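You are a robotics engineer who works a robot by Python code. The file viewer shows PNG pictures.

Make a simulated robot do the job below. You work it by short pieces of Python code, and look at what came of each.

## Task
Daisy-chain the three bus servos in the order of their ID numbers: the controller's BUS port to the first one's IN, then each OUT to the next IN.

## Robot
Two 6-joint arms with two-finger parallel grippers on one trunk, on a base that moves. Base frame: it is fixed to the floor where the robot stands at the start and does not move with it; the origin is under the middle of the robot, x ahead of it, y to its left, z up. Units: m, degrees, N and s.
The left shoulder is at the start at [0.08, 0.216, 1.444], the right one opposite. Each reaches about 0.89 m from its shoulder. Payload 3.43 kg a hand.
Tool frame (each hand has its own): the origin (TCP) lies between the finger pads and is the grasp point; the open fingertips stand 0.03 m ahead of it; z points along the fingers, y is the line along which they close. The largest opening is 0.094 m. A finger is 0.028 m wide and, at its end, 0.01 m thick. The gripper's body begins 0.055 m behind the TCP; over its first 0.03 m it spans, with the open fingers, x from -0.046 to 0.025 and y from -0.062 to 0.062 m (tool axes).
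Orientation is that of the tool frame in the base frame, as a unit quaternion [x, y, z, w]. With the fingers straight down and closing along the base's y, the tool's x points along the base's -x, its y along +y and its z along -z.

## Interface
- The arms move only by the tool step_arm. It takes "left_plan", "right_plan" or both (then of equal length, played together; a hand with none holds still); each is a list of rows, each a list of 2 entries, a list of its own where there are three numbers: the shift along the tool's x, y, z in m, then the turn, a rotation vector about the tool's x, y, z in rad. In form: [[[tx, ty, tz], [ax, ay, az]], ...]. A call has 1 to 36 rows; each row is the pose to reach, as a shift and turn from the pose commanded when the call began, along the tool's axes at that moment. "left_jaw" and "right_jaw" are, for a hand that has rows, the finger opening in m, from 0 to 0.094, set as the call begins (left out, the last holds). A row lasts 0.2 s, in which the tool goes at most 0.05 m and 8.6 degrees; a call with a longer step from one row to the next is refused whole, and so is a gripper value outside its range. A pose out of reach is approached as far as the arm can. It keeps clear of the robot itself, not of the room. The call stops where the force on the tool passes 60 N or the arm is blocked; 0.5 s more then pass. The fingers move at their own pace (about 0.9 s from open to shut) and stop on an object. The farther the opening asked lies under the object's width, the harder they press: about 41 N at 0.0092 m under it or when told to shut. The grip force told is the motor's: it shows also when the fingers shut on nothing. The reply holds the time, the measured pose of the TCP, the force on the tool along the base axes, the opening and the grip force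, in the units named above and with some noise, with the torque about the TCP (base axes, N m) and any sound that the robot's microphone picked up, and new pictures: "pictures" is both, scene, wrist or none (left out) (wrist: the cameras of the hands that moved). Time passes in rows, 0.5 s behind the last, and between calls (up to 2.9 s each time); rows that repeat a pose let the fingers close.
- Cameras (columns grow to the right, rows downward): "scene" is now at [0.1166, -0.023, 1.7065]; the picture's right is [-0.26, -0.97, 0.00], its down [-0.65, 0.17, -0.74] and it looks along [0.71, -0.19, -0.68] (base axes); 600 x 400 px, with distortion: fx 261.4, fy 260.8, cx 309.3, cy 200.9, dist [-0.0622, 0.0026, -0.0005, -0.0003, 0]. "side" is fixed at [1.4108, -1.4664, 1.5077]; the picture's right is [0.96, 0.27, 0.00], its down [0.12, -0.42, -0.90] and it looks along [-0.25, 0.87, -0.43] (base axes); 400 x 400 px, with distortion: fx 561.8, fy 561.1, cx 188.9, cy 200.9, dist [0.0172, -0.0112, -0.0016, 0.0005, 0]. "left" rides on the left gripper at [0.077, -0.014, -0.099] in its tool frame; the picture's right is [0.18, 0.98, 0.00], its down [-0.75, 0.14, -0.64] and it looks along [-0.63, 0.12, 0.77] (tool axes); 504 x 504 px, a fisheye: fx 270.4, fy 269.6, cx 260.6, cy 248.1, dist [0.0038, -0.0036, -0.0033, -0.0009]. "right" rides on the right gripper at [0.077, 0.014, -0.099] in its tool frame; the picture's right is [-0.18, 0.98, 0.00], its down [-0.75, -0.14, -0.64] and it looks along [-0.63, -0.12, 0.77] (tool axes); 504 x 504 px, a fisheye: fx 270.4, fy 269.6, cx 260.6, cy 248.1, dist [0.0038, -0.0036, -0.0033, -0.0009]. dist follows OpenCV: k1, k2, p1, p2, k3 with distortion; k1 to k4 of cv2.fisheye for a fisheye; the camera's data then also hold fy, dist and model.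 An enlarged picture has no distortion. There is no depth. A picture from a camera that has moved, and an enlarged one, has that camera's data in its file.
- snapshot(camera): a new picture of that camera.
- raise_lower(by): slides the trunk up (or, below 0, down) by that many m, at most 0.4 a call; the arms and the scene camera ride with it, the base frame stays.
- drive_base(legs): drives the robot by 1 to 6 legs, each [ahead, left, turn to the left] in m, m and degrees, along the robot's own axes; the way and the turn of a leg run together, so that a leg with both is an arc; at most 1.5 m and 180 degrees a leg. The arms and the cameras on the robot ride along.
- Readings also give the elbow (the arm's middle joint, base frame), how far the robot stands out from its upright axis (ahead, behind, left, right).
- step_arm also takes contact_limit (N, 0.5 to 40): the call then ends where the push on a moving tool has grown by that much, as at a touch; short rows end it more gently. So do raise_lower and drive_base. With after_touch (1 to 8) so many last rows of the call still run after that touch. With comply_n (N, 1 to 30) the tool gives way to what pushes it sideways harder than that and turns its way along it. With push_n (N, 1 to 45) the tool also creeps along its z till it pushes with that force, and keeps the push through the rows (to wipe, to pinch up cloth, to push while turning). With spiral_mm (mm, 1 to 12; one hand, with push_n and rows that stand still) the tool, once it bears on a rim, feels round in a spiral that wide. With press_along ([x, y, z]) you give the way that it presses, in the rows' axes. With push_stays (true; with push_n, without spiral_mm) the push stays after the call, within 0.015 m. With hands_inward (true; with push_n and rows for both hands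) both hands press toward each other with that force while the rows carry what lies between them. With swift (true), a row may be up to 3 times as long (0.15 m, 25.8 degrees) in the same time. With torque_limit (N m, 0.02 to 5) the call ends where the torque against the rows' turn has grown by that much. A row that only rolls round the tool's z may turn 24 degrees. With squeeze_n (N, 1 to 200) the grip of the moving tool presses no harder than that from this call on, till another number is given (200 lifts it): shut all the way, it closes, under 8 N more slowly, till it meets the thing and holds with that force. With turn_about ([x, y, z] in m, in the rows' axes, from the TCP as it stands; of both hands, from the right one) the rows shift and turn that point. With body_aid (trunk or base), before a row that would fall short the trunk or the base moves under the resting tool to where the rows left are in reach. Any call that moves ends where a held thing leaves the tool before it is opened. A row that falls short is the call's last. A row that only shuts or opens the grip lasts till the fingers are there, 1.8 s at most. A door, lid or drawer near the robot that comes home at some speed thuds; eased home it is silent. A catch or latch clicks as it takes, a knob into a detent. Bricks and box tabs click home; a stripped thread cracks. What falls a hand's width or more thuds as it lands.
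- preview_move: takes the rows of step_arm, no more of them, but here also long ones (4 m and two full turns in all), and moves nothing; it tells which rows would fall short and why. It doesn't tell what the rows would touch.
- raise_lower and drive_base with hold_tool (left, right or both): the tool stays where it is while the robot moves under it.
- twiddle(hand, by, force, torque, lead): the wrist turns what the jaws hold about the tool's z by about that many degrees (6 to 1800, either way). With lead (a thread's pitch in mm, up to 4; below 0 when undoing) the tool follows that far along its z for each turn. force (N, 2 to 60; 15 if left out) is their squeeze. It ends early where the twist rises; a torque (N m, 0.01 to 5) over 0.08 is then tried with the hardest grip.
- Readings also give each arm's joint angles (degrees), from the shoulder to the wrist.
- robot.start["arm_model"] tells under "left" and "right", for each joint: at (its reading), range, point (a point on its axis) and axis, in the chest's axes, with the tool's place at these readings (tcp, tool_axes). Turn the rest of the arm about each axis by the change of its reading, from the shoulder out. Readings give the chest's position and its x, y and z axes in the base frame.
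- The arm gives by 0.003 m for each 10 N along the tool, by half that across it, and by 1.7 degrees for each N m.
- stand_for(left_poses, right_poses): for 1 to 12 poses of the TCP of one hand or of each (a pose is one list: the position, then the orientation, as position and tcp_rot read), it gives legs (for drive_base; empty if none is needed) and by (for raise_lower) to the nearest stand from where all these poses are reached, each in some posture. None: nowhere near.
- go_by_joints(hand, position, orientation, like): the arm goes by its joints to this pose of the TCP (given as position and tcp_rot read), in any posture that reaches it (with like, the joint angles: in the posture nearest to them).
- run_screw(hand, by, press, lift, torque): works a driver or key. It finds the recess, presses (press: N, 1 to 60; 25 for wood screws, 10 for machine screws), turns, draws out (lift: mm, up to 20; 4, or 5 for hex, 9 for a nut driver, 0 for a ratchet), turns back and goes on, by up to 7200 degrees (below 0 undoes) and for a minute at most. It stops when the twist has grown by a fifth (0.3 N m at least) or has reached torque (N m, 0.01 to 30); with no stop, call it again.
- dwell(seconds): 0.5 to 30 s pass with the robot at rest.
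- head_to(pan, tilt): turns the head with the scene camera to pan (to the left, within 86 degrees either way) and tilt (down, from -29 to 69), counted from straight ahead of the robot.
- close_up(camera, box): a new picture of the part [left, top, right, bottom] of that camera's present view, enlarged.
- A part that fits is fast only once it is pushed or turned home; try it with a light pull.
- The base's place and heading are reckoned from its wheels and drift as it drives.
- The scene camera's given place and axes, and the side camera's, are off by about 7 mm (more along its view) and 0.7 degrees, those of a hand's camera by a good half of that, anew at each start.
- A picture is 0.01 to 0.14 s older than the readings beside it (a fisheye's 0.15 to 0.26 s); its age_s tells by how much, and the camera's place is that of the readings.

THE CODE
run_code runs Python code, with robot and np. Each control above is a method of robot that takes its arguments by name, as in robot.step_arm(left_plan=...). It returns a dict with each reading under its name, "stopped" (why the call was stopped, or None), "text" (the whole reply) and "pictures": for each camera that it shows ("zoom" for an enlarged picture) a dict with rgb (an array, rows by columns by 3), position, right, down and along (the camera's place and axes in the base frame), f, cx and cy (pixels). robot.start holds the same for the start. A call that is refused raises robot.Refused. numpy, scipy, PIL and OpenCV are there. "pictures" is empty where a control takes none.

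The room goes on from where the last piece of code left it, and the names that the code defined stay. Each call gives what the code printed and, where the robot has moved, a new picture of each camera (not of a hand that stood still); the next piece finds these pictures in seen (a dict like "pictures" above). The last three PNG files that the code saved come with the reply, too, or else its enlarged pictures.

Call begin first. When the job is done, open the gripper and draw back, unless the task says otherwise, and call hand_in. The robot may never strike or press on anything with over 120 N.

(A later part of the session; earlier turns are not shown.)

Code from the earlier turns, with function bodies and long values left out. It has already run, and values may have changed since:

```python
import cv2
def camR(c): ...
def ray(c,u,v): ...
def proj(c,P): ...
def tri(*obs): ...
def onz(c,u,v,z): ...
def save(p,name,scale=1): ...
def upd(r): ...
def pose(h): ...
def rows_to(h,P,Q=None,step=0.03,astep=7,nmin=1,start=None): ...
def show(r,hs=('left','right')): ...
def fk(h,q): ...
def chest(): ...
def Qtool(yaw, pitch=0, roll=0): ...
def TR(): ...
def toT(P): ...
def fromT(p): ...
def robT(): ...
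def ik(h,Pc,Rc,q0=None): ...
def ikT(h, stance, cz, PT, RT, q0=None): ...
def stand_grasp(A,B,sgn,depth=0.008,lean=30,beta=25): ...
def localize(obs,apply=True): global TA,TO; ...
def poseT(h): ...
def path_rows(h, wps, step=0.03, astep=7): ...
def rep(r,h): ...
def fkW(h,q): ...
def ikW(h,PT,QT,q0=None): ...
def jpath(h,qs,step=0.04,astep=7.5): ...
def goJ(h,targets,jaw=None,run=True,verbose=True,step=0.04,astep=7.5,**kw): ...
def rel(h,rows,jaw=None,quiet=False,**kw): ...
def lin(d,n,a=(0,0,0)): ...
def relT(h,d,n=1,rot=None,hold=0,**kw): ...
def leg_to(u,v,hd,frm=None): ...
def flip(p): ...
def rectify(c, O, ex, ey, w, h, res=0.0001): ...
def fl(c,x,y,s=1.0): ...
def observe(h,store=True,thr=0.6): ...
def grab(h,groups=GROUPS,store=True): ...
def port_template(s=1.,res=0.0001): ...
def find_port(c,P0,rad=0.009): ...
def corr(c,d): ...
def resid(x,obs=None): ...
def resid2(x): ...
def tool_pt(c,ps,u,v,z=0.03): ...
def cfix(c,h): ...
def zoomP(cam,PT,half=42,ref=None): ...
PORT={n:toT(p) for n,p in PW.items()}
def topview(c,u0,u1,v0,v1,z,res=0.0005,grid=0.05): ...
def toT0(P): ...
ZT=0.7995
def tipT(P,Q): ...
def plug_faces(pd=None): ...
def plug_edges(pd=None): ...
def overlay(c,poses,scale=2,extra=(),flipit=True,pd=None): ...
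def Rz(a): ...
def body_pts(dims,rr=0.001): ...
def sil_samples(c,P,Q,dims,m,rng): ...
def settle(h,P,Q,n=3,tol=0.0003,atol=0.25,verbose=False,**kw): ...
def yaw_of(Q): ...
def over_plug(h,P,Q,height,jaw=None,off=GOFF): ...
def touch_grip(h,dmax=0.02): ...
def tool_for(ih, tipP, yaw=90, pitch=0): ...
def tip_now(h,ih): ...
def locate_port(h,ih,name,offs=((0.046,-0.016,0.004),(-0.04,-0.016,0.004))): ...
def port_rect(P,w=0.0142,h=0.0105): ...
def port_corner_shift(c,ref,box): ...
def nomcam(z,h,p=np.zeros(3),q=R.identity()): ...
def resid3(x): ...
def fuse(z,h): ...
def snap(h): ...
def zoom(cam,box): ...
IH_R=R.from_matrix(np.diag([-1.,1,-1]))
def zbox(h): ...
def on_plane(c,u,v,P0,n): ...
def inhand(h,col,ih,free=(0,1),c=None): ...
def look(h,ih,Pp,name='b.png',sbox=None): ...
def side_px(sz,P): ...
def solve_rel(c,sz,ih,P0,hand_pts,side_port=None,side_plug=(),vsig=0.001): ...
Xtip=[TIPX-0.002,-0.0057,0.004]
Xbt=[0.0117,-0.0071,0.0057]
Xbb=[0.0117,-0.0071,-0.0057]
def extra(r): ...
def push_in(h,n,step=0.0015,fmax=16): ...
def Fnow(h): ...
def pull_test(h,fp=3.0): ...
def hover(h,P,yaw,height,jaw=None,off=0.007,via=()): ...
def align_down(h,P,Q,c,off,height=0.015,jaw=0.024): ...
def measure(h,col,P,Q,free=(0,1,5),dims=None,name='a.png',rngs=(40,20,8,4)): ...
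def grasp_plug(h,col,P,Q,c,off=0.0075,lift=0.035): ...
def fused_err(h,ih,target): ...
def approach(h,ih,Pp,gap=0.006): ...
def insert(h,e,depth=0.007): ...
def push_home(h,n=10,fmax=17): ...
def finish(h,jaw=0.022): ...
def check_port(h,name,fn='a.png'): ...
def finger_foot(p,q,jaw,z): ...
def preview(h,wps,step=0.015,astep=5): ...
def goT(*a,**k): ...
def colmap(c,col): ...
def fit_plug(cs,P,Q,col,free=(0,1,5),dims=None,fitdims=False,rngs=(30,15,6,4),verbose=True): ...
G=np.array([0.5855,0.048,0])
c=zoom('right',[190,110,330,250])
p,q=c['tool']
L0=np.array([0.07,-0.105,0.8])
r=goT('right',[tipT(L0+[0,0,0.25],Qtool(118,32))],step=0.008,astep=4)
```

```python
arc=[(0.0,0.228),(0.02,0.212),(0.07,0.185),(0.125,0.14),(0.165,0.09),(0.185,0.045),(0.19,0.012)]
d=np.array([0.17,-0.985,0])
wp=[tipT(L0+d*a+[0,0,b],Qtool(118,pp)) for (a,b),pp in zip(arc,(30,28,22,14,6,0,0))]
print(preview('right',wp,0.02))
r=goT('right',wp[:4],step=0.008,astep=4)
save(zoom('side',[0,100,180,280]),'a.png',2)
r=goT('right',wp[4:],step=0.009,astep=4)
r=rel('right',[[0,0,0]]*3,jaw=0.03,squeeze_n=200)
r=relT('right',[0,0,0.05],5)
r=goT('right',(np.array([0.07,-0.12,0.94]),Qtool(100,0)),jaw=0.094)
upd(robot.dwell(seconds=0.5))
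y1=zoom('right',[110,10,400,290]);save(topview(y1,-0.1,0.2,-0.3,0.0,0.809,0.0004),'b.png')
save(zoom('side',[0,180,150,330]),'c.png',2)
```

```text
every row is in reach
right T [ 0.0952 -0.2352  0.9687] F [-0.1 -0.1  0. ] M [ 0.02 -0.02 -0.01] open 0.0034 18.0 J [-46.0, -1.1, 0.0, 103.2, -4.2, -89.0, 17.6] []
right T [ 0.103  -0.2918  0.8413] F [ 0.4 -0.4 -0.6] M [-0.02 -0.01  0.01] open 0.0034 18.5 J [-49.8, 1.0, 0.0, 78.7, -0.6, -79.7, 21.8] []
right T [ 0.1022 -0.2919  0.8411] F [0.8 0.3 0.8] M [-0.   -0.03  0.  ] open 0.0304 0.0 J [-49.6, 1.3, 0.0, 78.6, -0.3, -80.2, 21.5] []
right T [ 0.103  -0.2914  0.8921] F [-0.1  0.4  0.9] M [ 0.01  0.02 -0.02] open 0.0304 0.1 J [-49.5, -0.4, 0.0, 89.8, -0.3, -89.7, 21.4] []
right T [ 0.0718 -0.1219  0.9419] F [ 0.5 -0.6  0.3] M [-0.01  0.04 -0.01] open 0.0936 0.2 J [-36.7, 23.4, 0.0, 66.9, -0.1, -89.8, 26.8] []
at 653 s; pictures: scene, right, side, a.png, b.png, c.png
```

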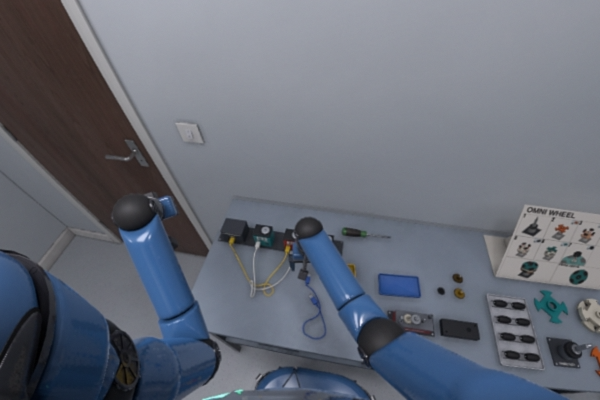

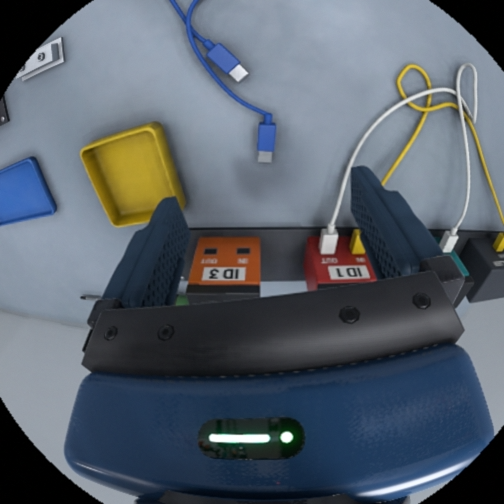

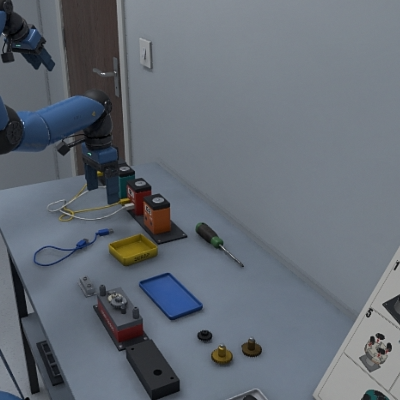

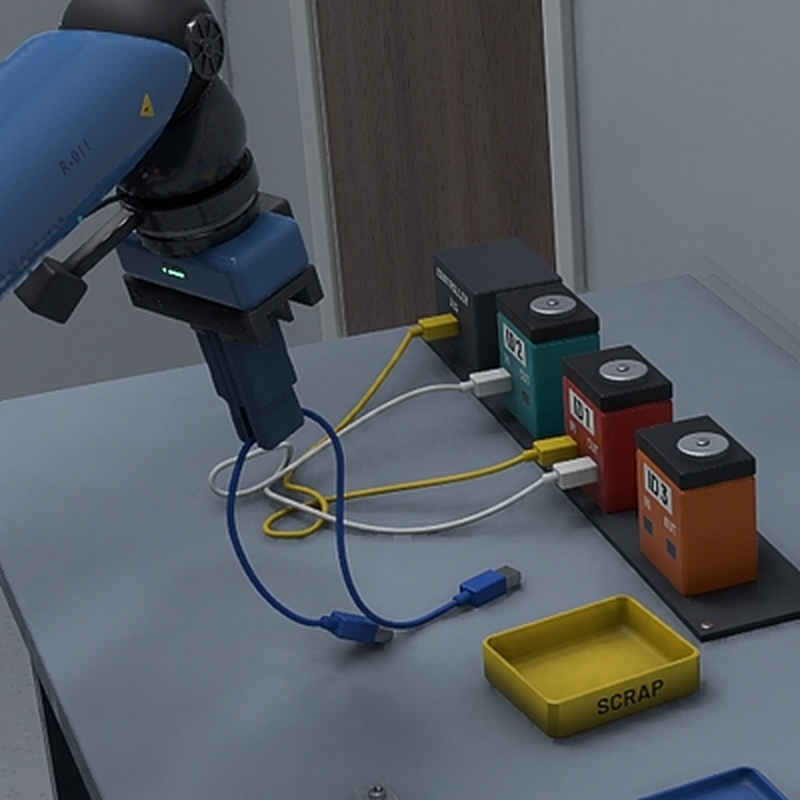

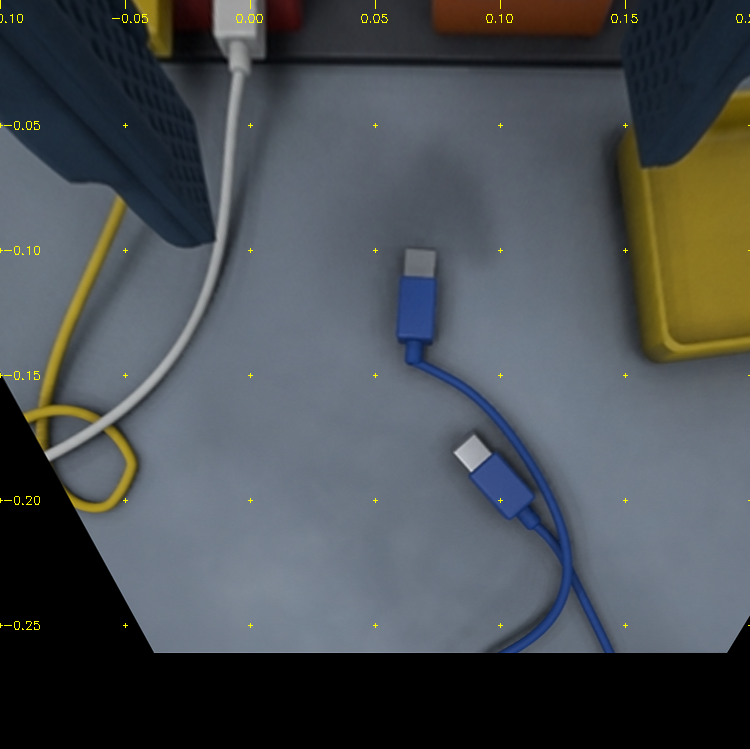

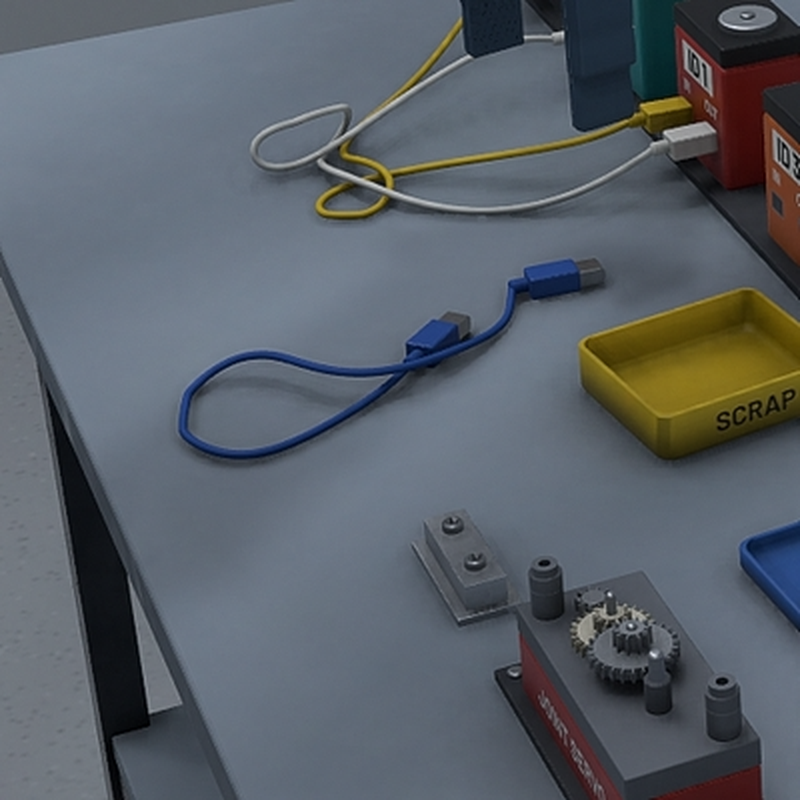

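```python
r=goJ('right',[[-20,10,0,115,0,-95,0],[88,5,0,135,0,-95,0]],verbose=False,jaw=0.03)
r=upd(robot.raise_lower(by=-0.09));print(r['stopped'],r['chest position'])
pa=np.array([0.0675,-0.1255,ZT+0.0068]);ya=87
r=goJ('left',[(np.array([0.0,-0.12,1.0]),Qtool(92,20))],verbose=False)
r=hover('left',pa,ya,0.035,jaw=0.034)
Pq,Qq,c=measure('left','blue',pa,Rz(ya))
```

```text
right T [ 0.8103 -0.5044  1.2185] F [0.  0.  0.4] M [-0.02 -0.01  0.01] open 0.0305 0.1 J [88.0, 4.5, 0.0, 136.0, 0.0, -95.3, 0.2] []
None [0.5283, -0.693, 1.4122]
left T [ 0.0004 -0.1191  0.9987] F [ 0.2 -0.4  0.8] M [-0.01 -0.01 -0.01] open 0.0394 0.1 J [-11.1, 2.0, 0.0, 120.6, -4.5, -103.2, 11.2] []
left T [ 0.068  -0.1333  0.8643] F [ 0.1 -0.2  0.3] M [ 0.05 -0.02  0.01] open 0.0337 0.1 J [-18.6, 8.2, 0.0, 90.3, 0.0, -98.6, 15.3] []
plug [  67.5 -124.9  806.3] ypr [86.1  0.   0. ] dims [24.2  14.02 12.1 ] n [81] med 0.038
in tool [-9.3 -0.3 58.8] [ 0.   0.1 -0.8]
at 666 s; pictures: scene, right, left, side, a.png
```

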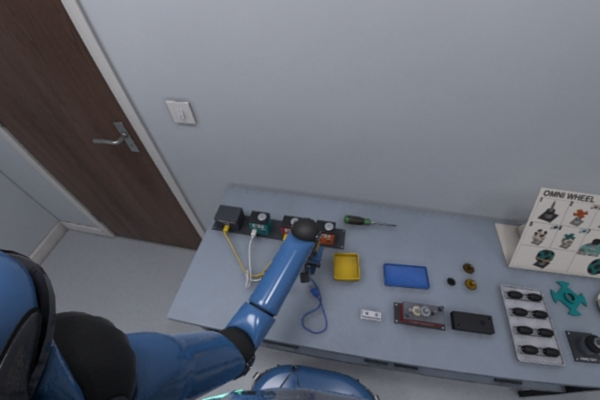

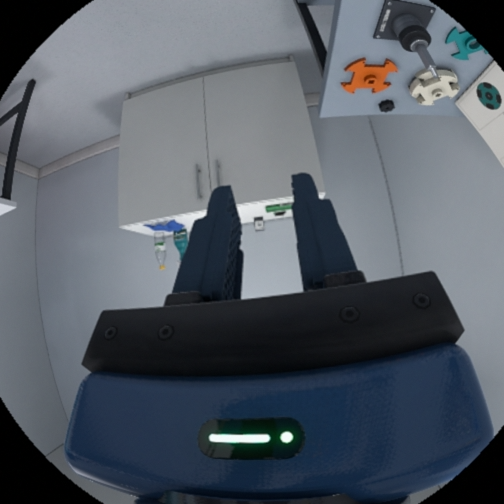

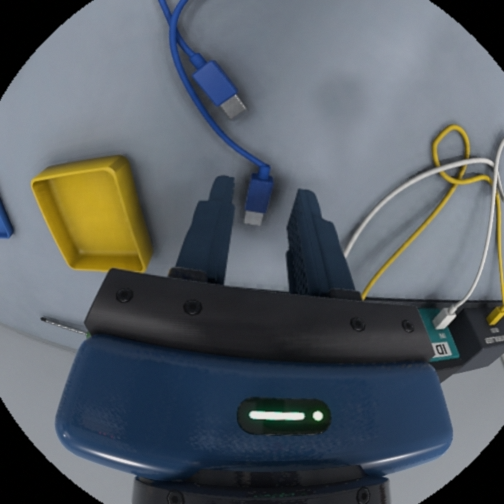

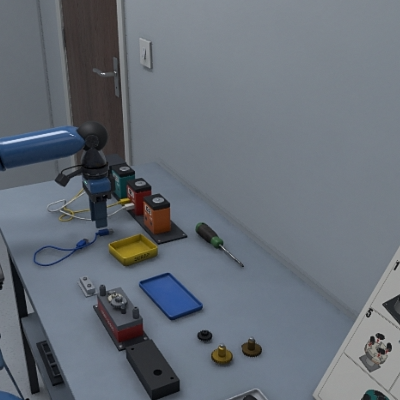

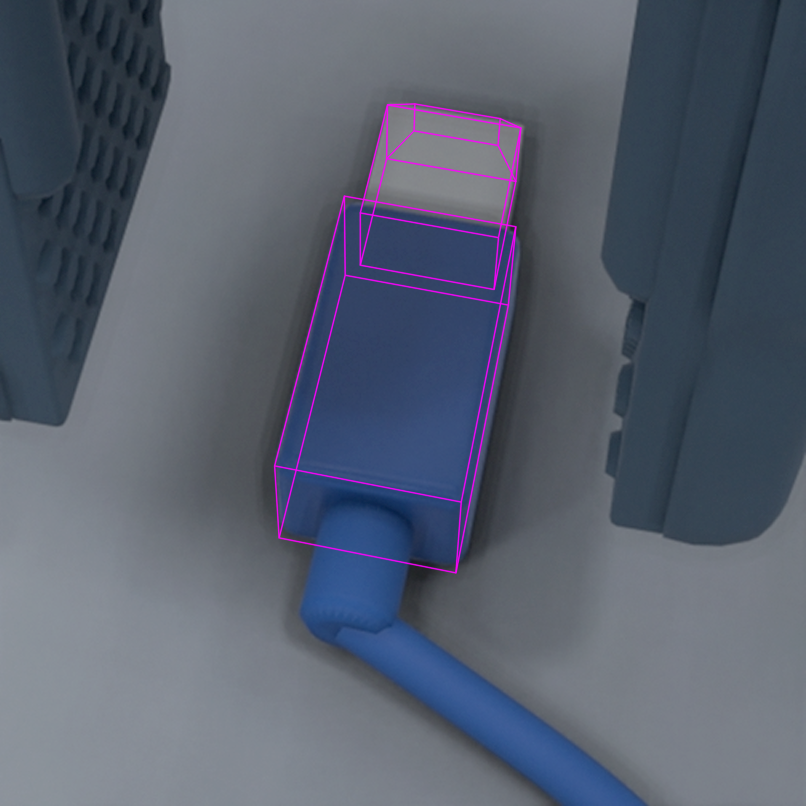

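```python
ihU=grasp_plug('left','blue',Pq,Qq,c,off=0.0067,lift=0.06)
```

```text
plug [  67.9 -125.2  806.3] ypr [86.1  0.   0. ] dims [24.2  13.89 12.1 ] n [88] med 0.052
in tool [-6.1 -0.5 39.5] [ 0.  -0.  -0.3]
STOPPED stopped in row 16 (left hand): the force on the tool changed by as much as was asked; the commanded pose now lies on the row's line, as far along as the tool got
left T [ 0.0682 -0.1322  0.8298] F [0.  0.1 0.2] M [0.   0.01 0.  ] open 0.0253 0.1 J [-18.6, 8.6, 0.0, 83.6, 0.0, -92.2, 14.4] []
tip z at touch 0.799800059984944
left T [ 0.0677 -0.1313  0.8314] F [ 0.9 -0.1  0. ] M [-0.01 -0.01 -0.01] open 0.0137 41.1 J [-18.6, 8.7, 0.0, 83.7, 0.0, -92.4, 14.4] []
in tool [-5.45 -0.23 23.7 ] [0. 0. 0.]
at 676 s; pictures: scene, left, side, a.png, c.png
```

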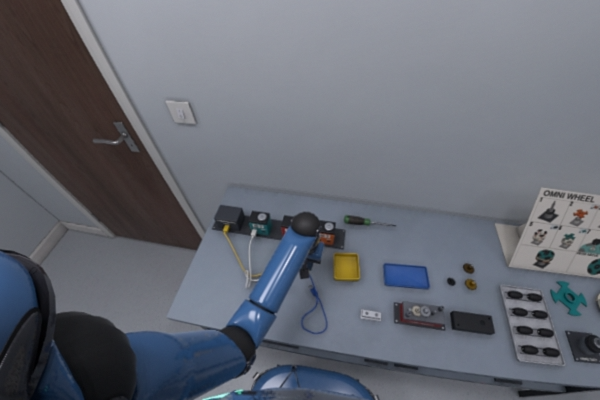

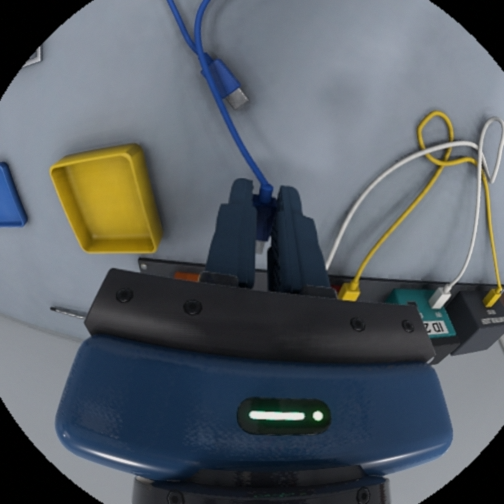

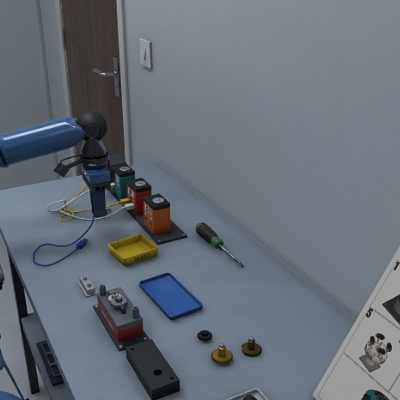

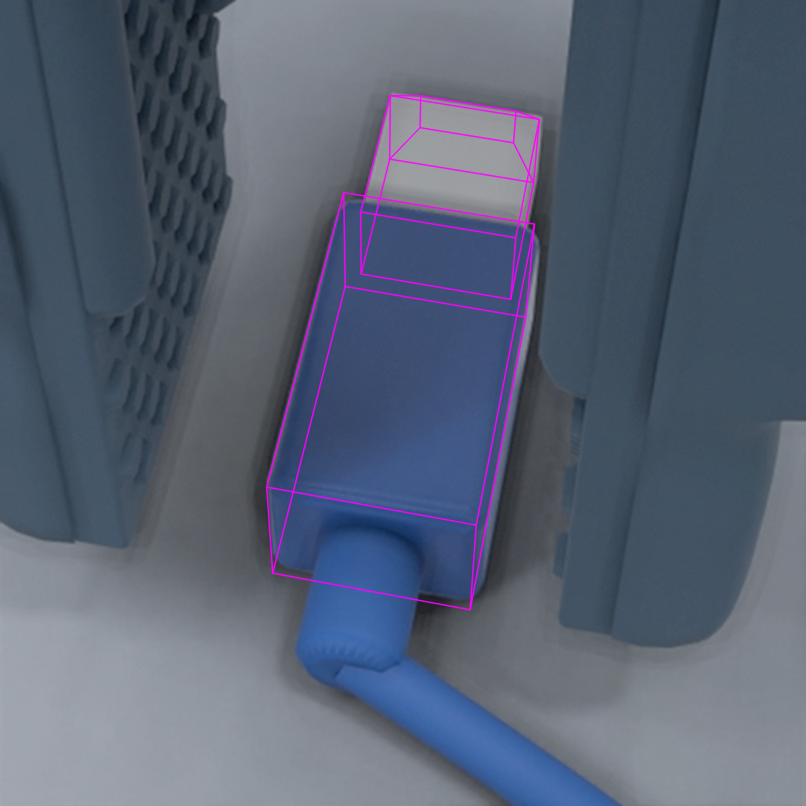

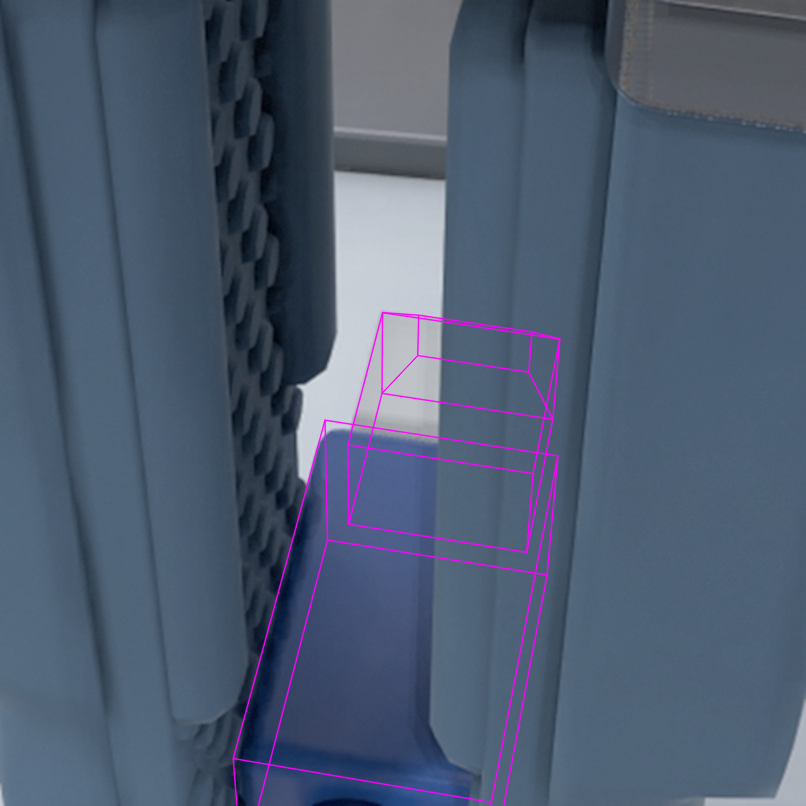

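```python
ihU=(np.array([-0.0058,-0.0001,0.0242]),IH_R)
r=goT('left',[tool_for(ihU,[-0.02,-0.1,0.875]),tool_for(ihU,[-0.10,-0.07,0.865]),tool_for(ihU,PORT['OUT2']+[0.002,-0.035,0.012])],step=0.011,astep=5)
c,sz=approach('left',ihU,PORT['OUT2'])
```

```text
left T [-0.1128 -0.0777  0.8688] F [-0.2 -0.8  0.2] M [-0.01 -0.01  0.  ] open 0.0137 40.9 J [6.1, 14.3, 0.0, 83.1, -0.3, -97.2, -6.4] []
left T [-0.1135 -0.0568  0.8579] F [-0.3  1.2 -0.7] M [0.01 0.04 0.02] open 0.0137 40.7 J [6.4, 18.2, 0.0, 75.5, 0.2, -93.9, -6.6] []
left T [-0.1149 -0.0516  0.8547] F [ 0.   0.1 -0.5] M [-0.02  0.02  0.03] open 0.0137 40.9 J [6.4, 18.9, 0.0, 74.1, 0.1, -92.8, -6.6] []
tip-port [-0.03 -6.95 -0.8 ] plug ypr [89.84 -0.21 -0.16]
at 683 s; pictures: scene, left, side, b.png
```

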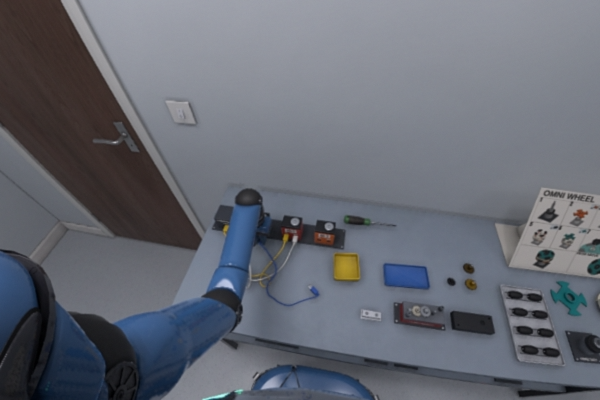

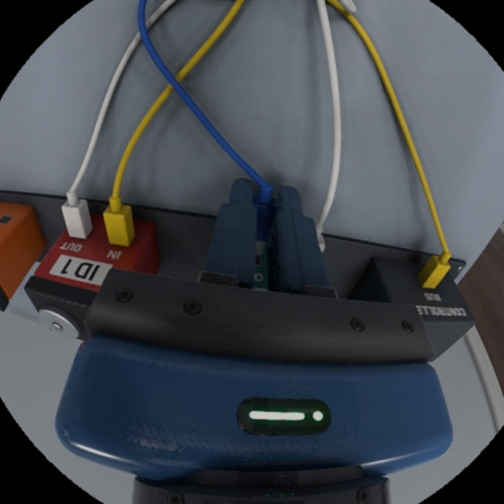

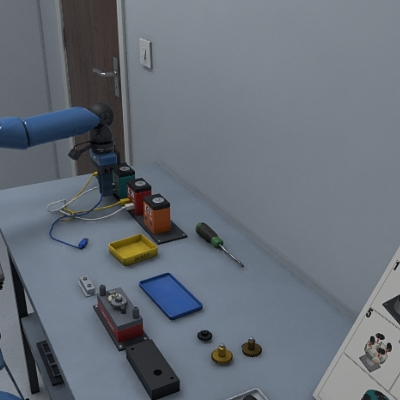

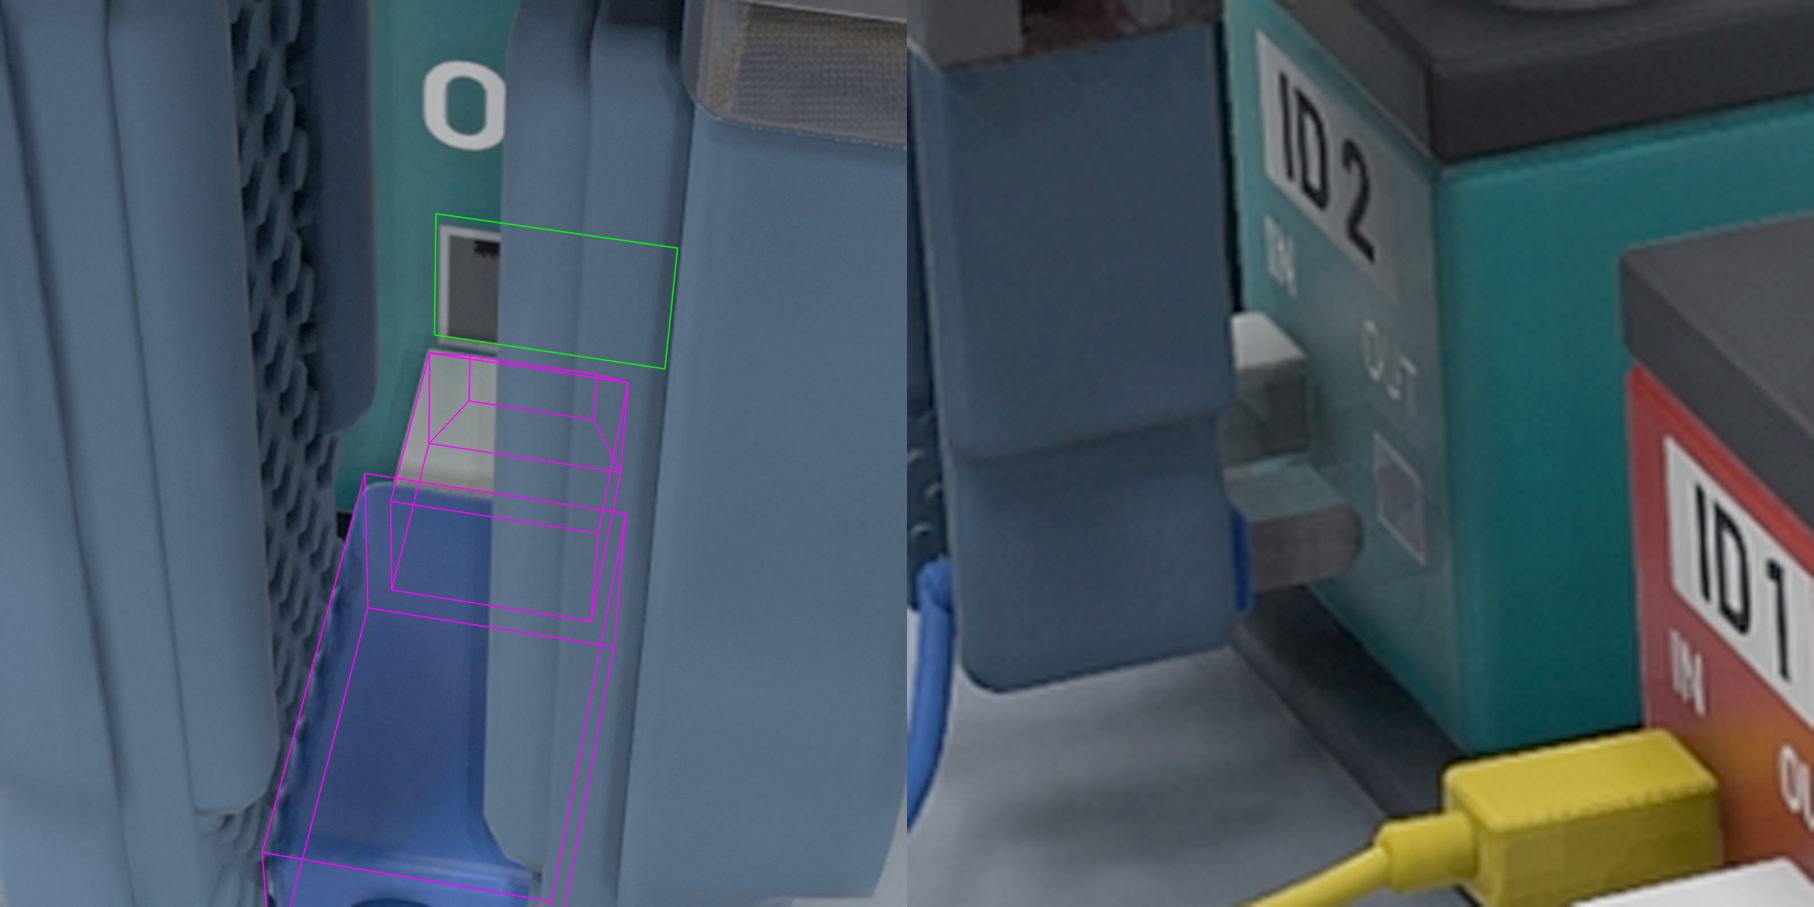

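```python
P_,e=solve_rel(c,sz,ihU,PORT['OUT2'],[((-1,1),(440,225)),((-1,-1),(439,345))],(1400,497.5),[(Xtip,(1345,505)),(Xbt,(1247,517)),(Xbb,(1252,605))],vsig=0.001)
r=insert('left',e)
if not r['stopped']: ok=push_home('left',n=12)
c,sz=look('left',ihU,PORT['OUT2'])
```

```text
port [-114.63  -14.29  832.1 ] tip-port [-0.45 -6.2  -0.72] res [-0.1  0.2  0.2 -0.2  0.2  0.1 -0.3 -0.7 -0.2 -0.9  0.2  1.5 -0.8  0.   0. ]
left T [-0.1157 -0.0463  0.8575] F [0.2 0.6 0.2] M [ 0.01 -0.    0.01] open 0.0137 40.8 J [6.4, 19.8, 0.0, 73.0, 0.1, -92.7, -6.5] []
STOPPED stopped in row 5 (left hand): the force on the tool changed by as much as was asked; the commanded pose now lies on the row's line, as far along as the tool got
left T [-0.1154 -0.0438  0.8564] F [ 0.3 -0.1  0.5] M [-0.   -0.01  0.04] open 0.0137 40.7 J [6.3, 20.3, 0.0, 72.1, 0.1, -92.2, -6.5] []
["stopped in row 5 (left hand): the force on the tool changed by as much as was asked; the commanded pose now lies on the row's line, as far along as the tool got"]
tip-port [0.04 0.96 0.02] plug ypr [89.85 -0.23 -0.19]
at 687 s; pictures: scene, left, side, b.png
```

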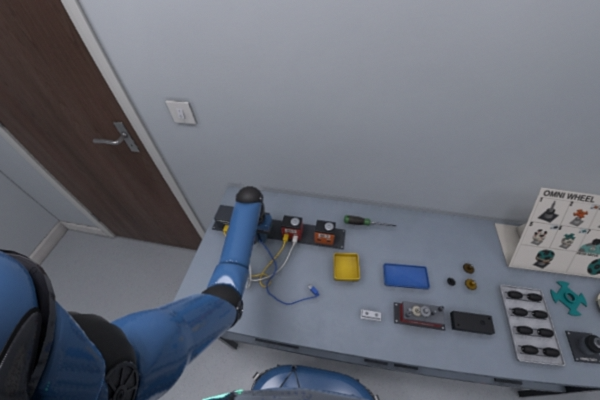

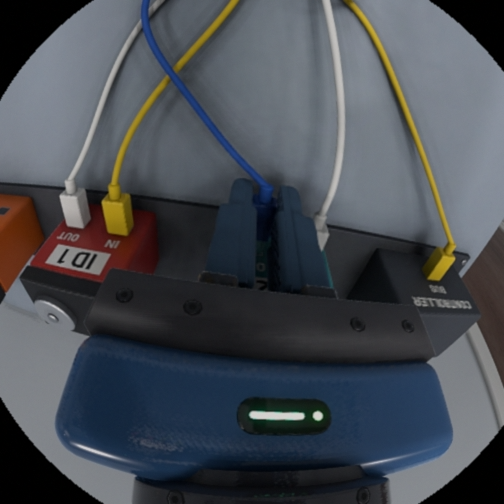

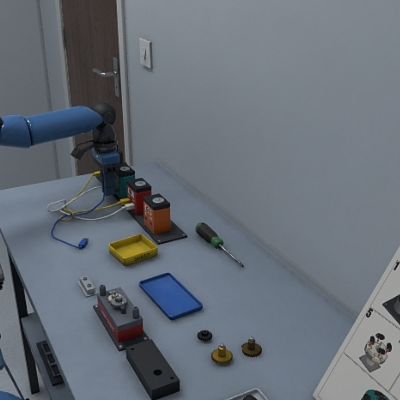

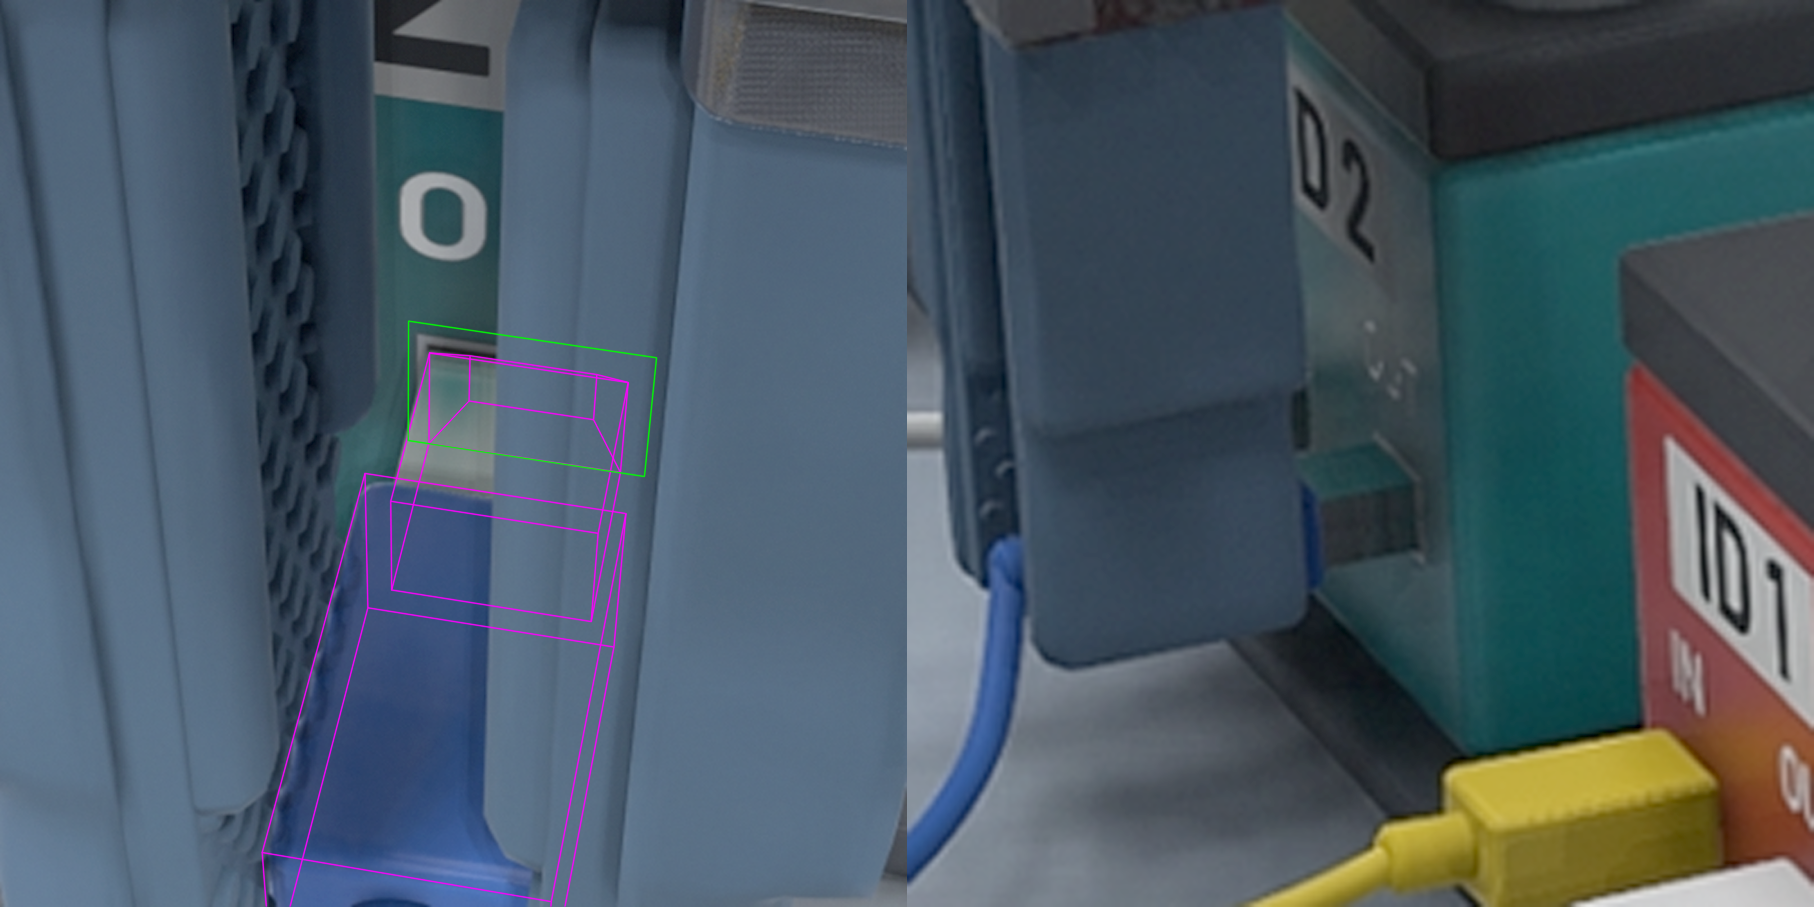

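```python
import inspect
print(poseT('left'), robT())
```

```text
(array([-0.1154, -0.0438,  0.8564]), Rotation.from_matrix(array([[-0.0037, -1.    ,  0.0042],
                            [-1.    ,  0.0038,  0.0047],
                            [-0.0048, -0.0042, -1.    ]]))) [ 0.1559 -0.5965 90.0955]
at 687 s; pictures: none, as the robot has not moved
```

```python
ok=push_home('left',n=14)
check_port('left','OUT2')
```

```text
[-115.2  -43.2  856.4] F [ 0.3 -1.3  0.3] M [-0.01 -0.02 -0.01] []
[-113.9  -42.7  856.1] F [ 0.5 -2.1  0.3] M [-0.04 -0.01 -0.01] []
[-115.7  -41.   855.7] F [ 1.9 -4.9  0.5] M [-0.02 -0.05 -0.1 ] []
[-114.9  -38.3  857.8] F [ 1.5 -2.6  0.9] M [-0.02 -0.05 -0.02] []
[-115.   -37.8  857.8] F [ 0.8 -4.1  0.4] M [-0.12 -0.03  0.02] []
[-115.1  -37.6  858.6] F [ 0.4 -6.2  0.9] M [-0.13 -0.01 -0.04] []
[-115.1  -37.4  858.7] F [-0.1 -7.4 -0.3] M [-0.18  0.02  0.01] []
[-115.4  -36.6  856.8] F [-0.5 -7.6 -0.4] M [-0.23 -0.01  0.  ] []
[-115.6  -36.   856.9] F [ 1.9 -8.9  0.1] M [-0.23 -0.08 -0.08] []
[-115.5  -33.4  857.1] F [-0.1 -7.8 -0.5] M [-0.18 -0.01  0.01] ['heard: snap']
[-115.5  -31.5  855.5] F [-0.5 -8.9 -0.1] M [-0.17  0.    0.  ] []
[-115.5  -31.3  855.7] F [  0.7 -11.7   0.9] M [-0.23  0.01 -0.03] []
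snap True
at 700 s; pictures: scene, left, side, a.png
```

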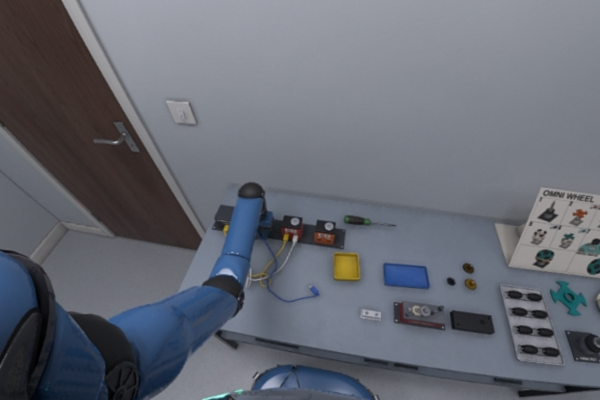

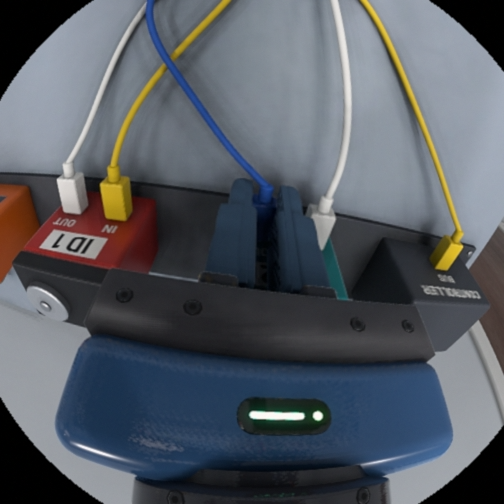

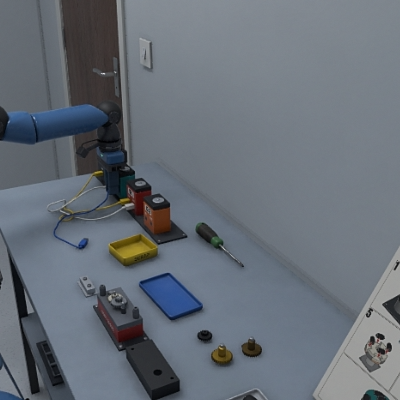

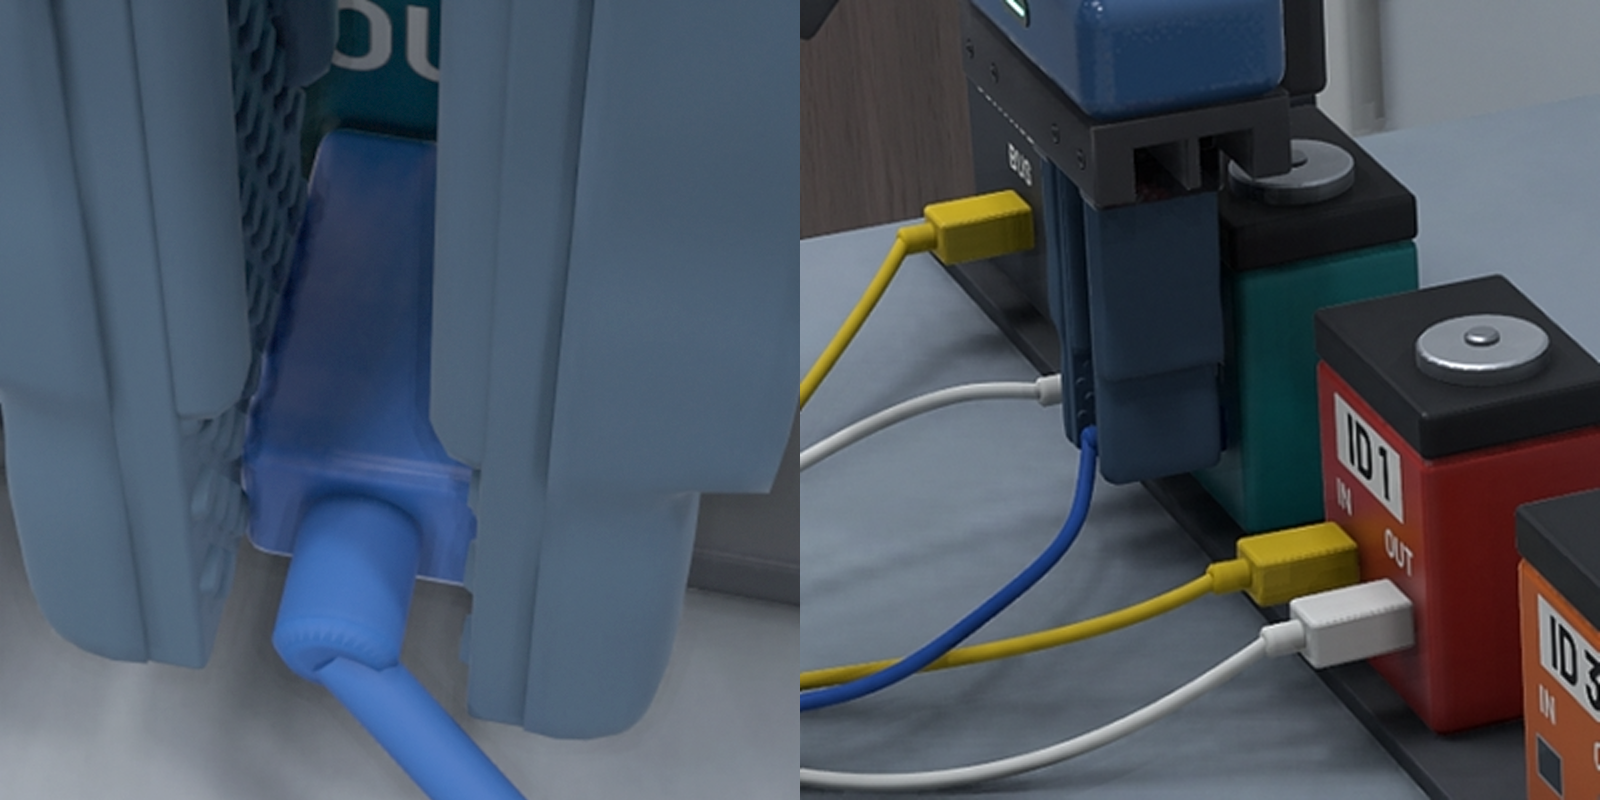

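```python
finish('left')
check_port('left','OUT2')
print(poseT('left'))
```

```text
relaxed [-115.5  -31.6  855.3] [ 0.9  0.2 -2.2]
 pull [-115.5  -31.7  855.3] [-0.   2.3 -2.7] []
 pull [-115.5  -31.7  855.2] [ 0.2  4.5 -2. ] []
 rest [-115.5  -31.7  855.3] [ 0.8 -2.1  0.1]
(array([-0.1145, -0.0585,  0.9119]), Rotation.from_matrix(array([[ 0.0007, -1.    ,  0.    ],
                            [-1.    , -0.0007,  0.    ],
                            [-0.    ,  0.    , -1.    ]])))
at 709 s; pictures: scene, left, side, a.png
```

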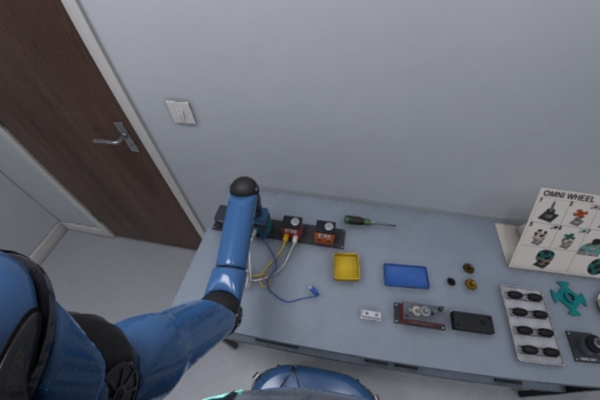

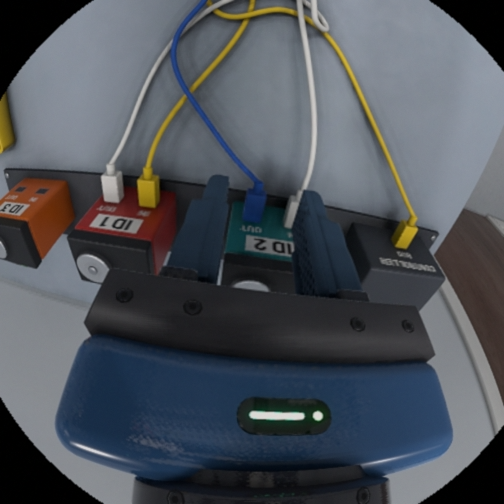

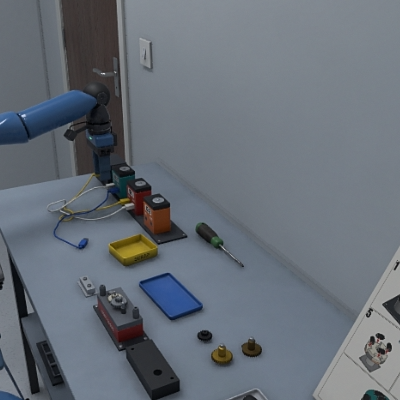

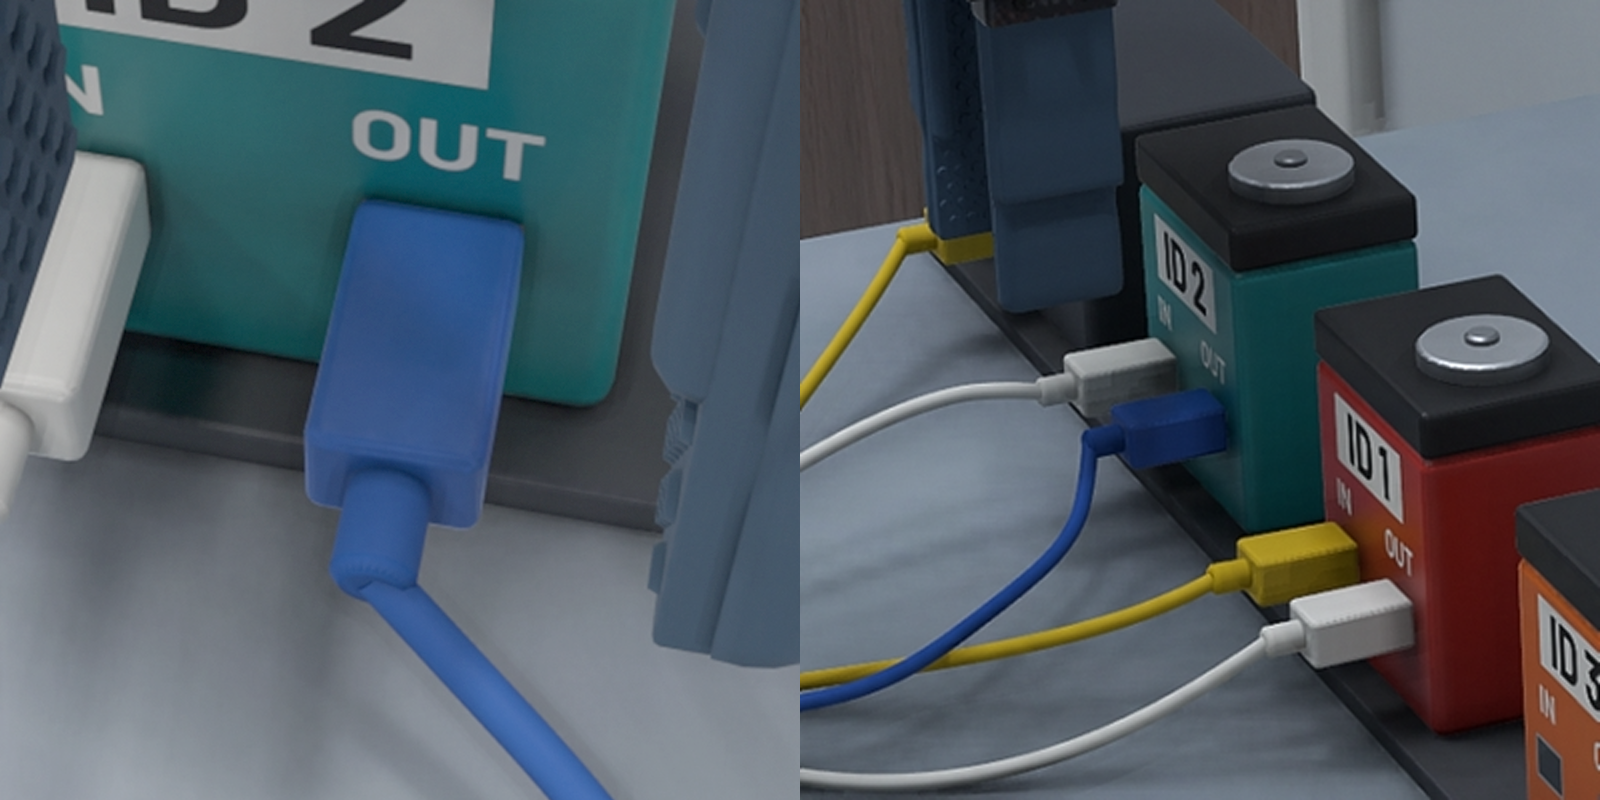

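```python
r=relT('left',[0.02,-0.04,0.05],4,quiet=True)
cs=robot.snapshot(camera='scene')['pictures']['scene']
z=zoom('scene',[283,262,343,322]); z2=zoom('side',[55,215,110,270])
save(np.hstack([cv2.resize(z['rgb'],(800,800),interpolation=cv2.INTER_CUBIC),cv2.resize(z2['rgb'],(800,800),interpolation=cv2.INTER_CUBIC)]),'a.png')
```

```text
at 710 s; pictures: scene, left, side, a.png
```

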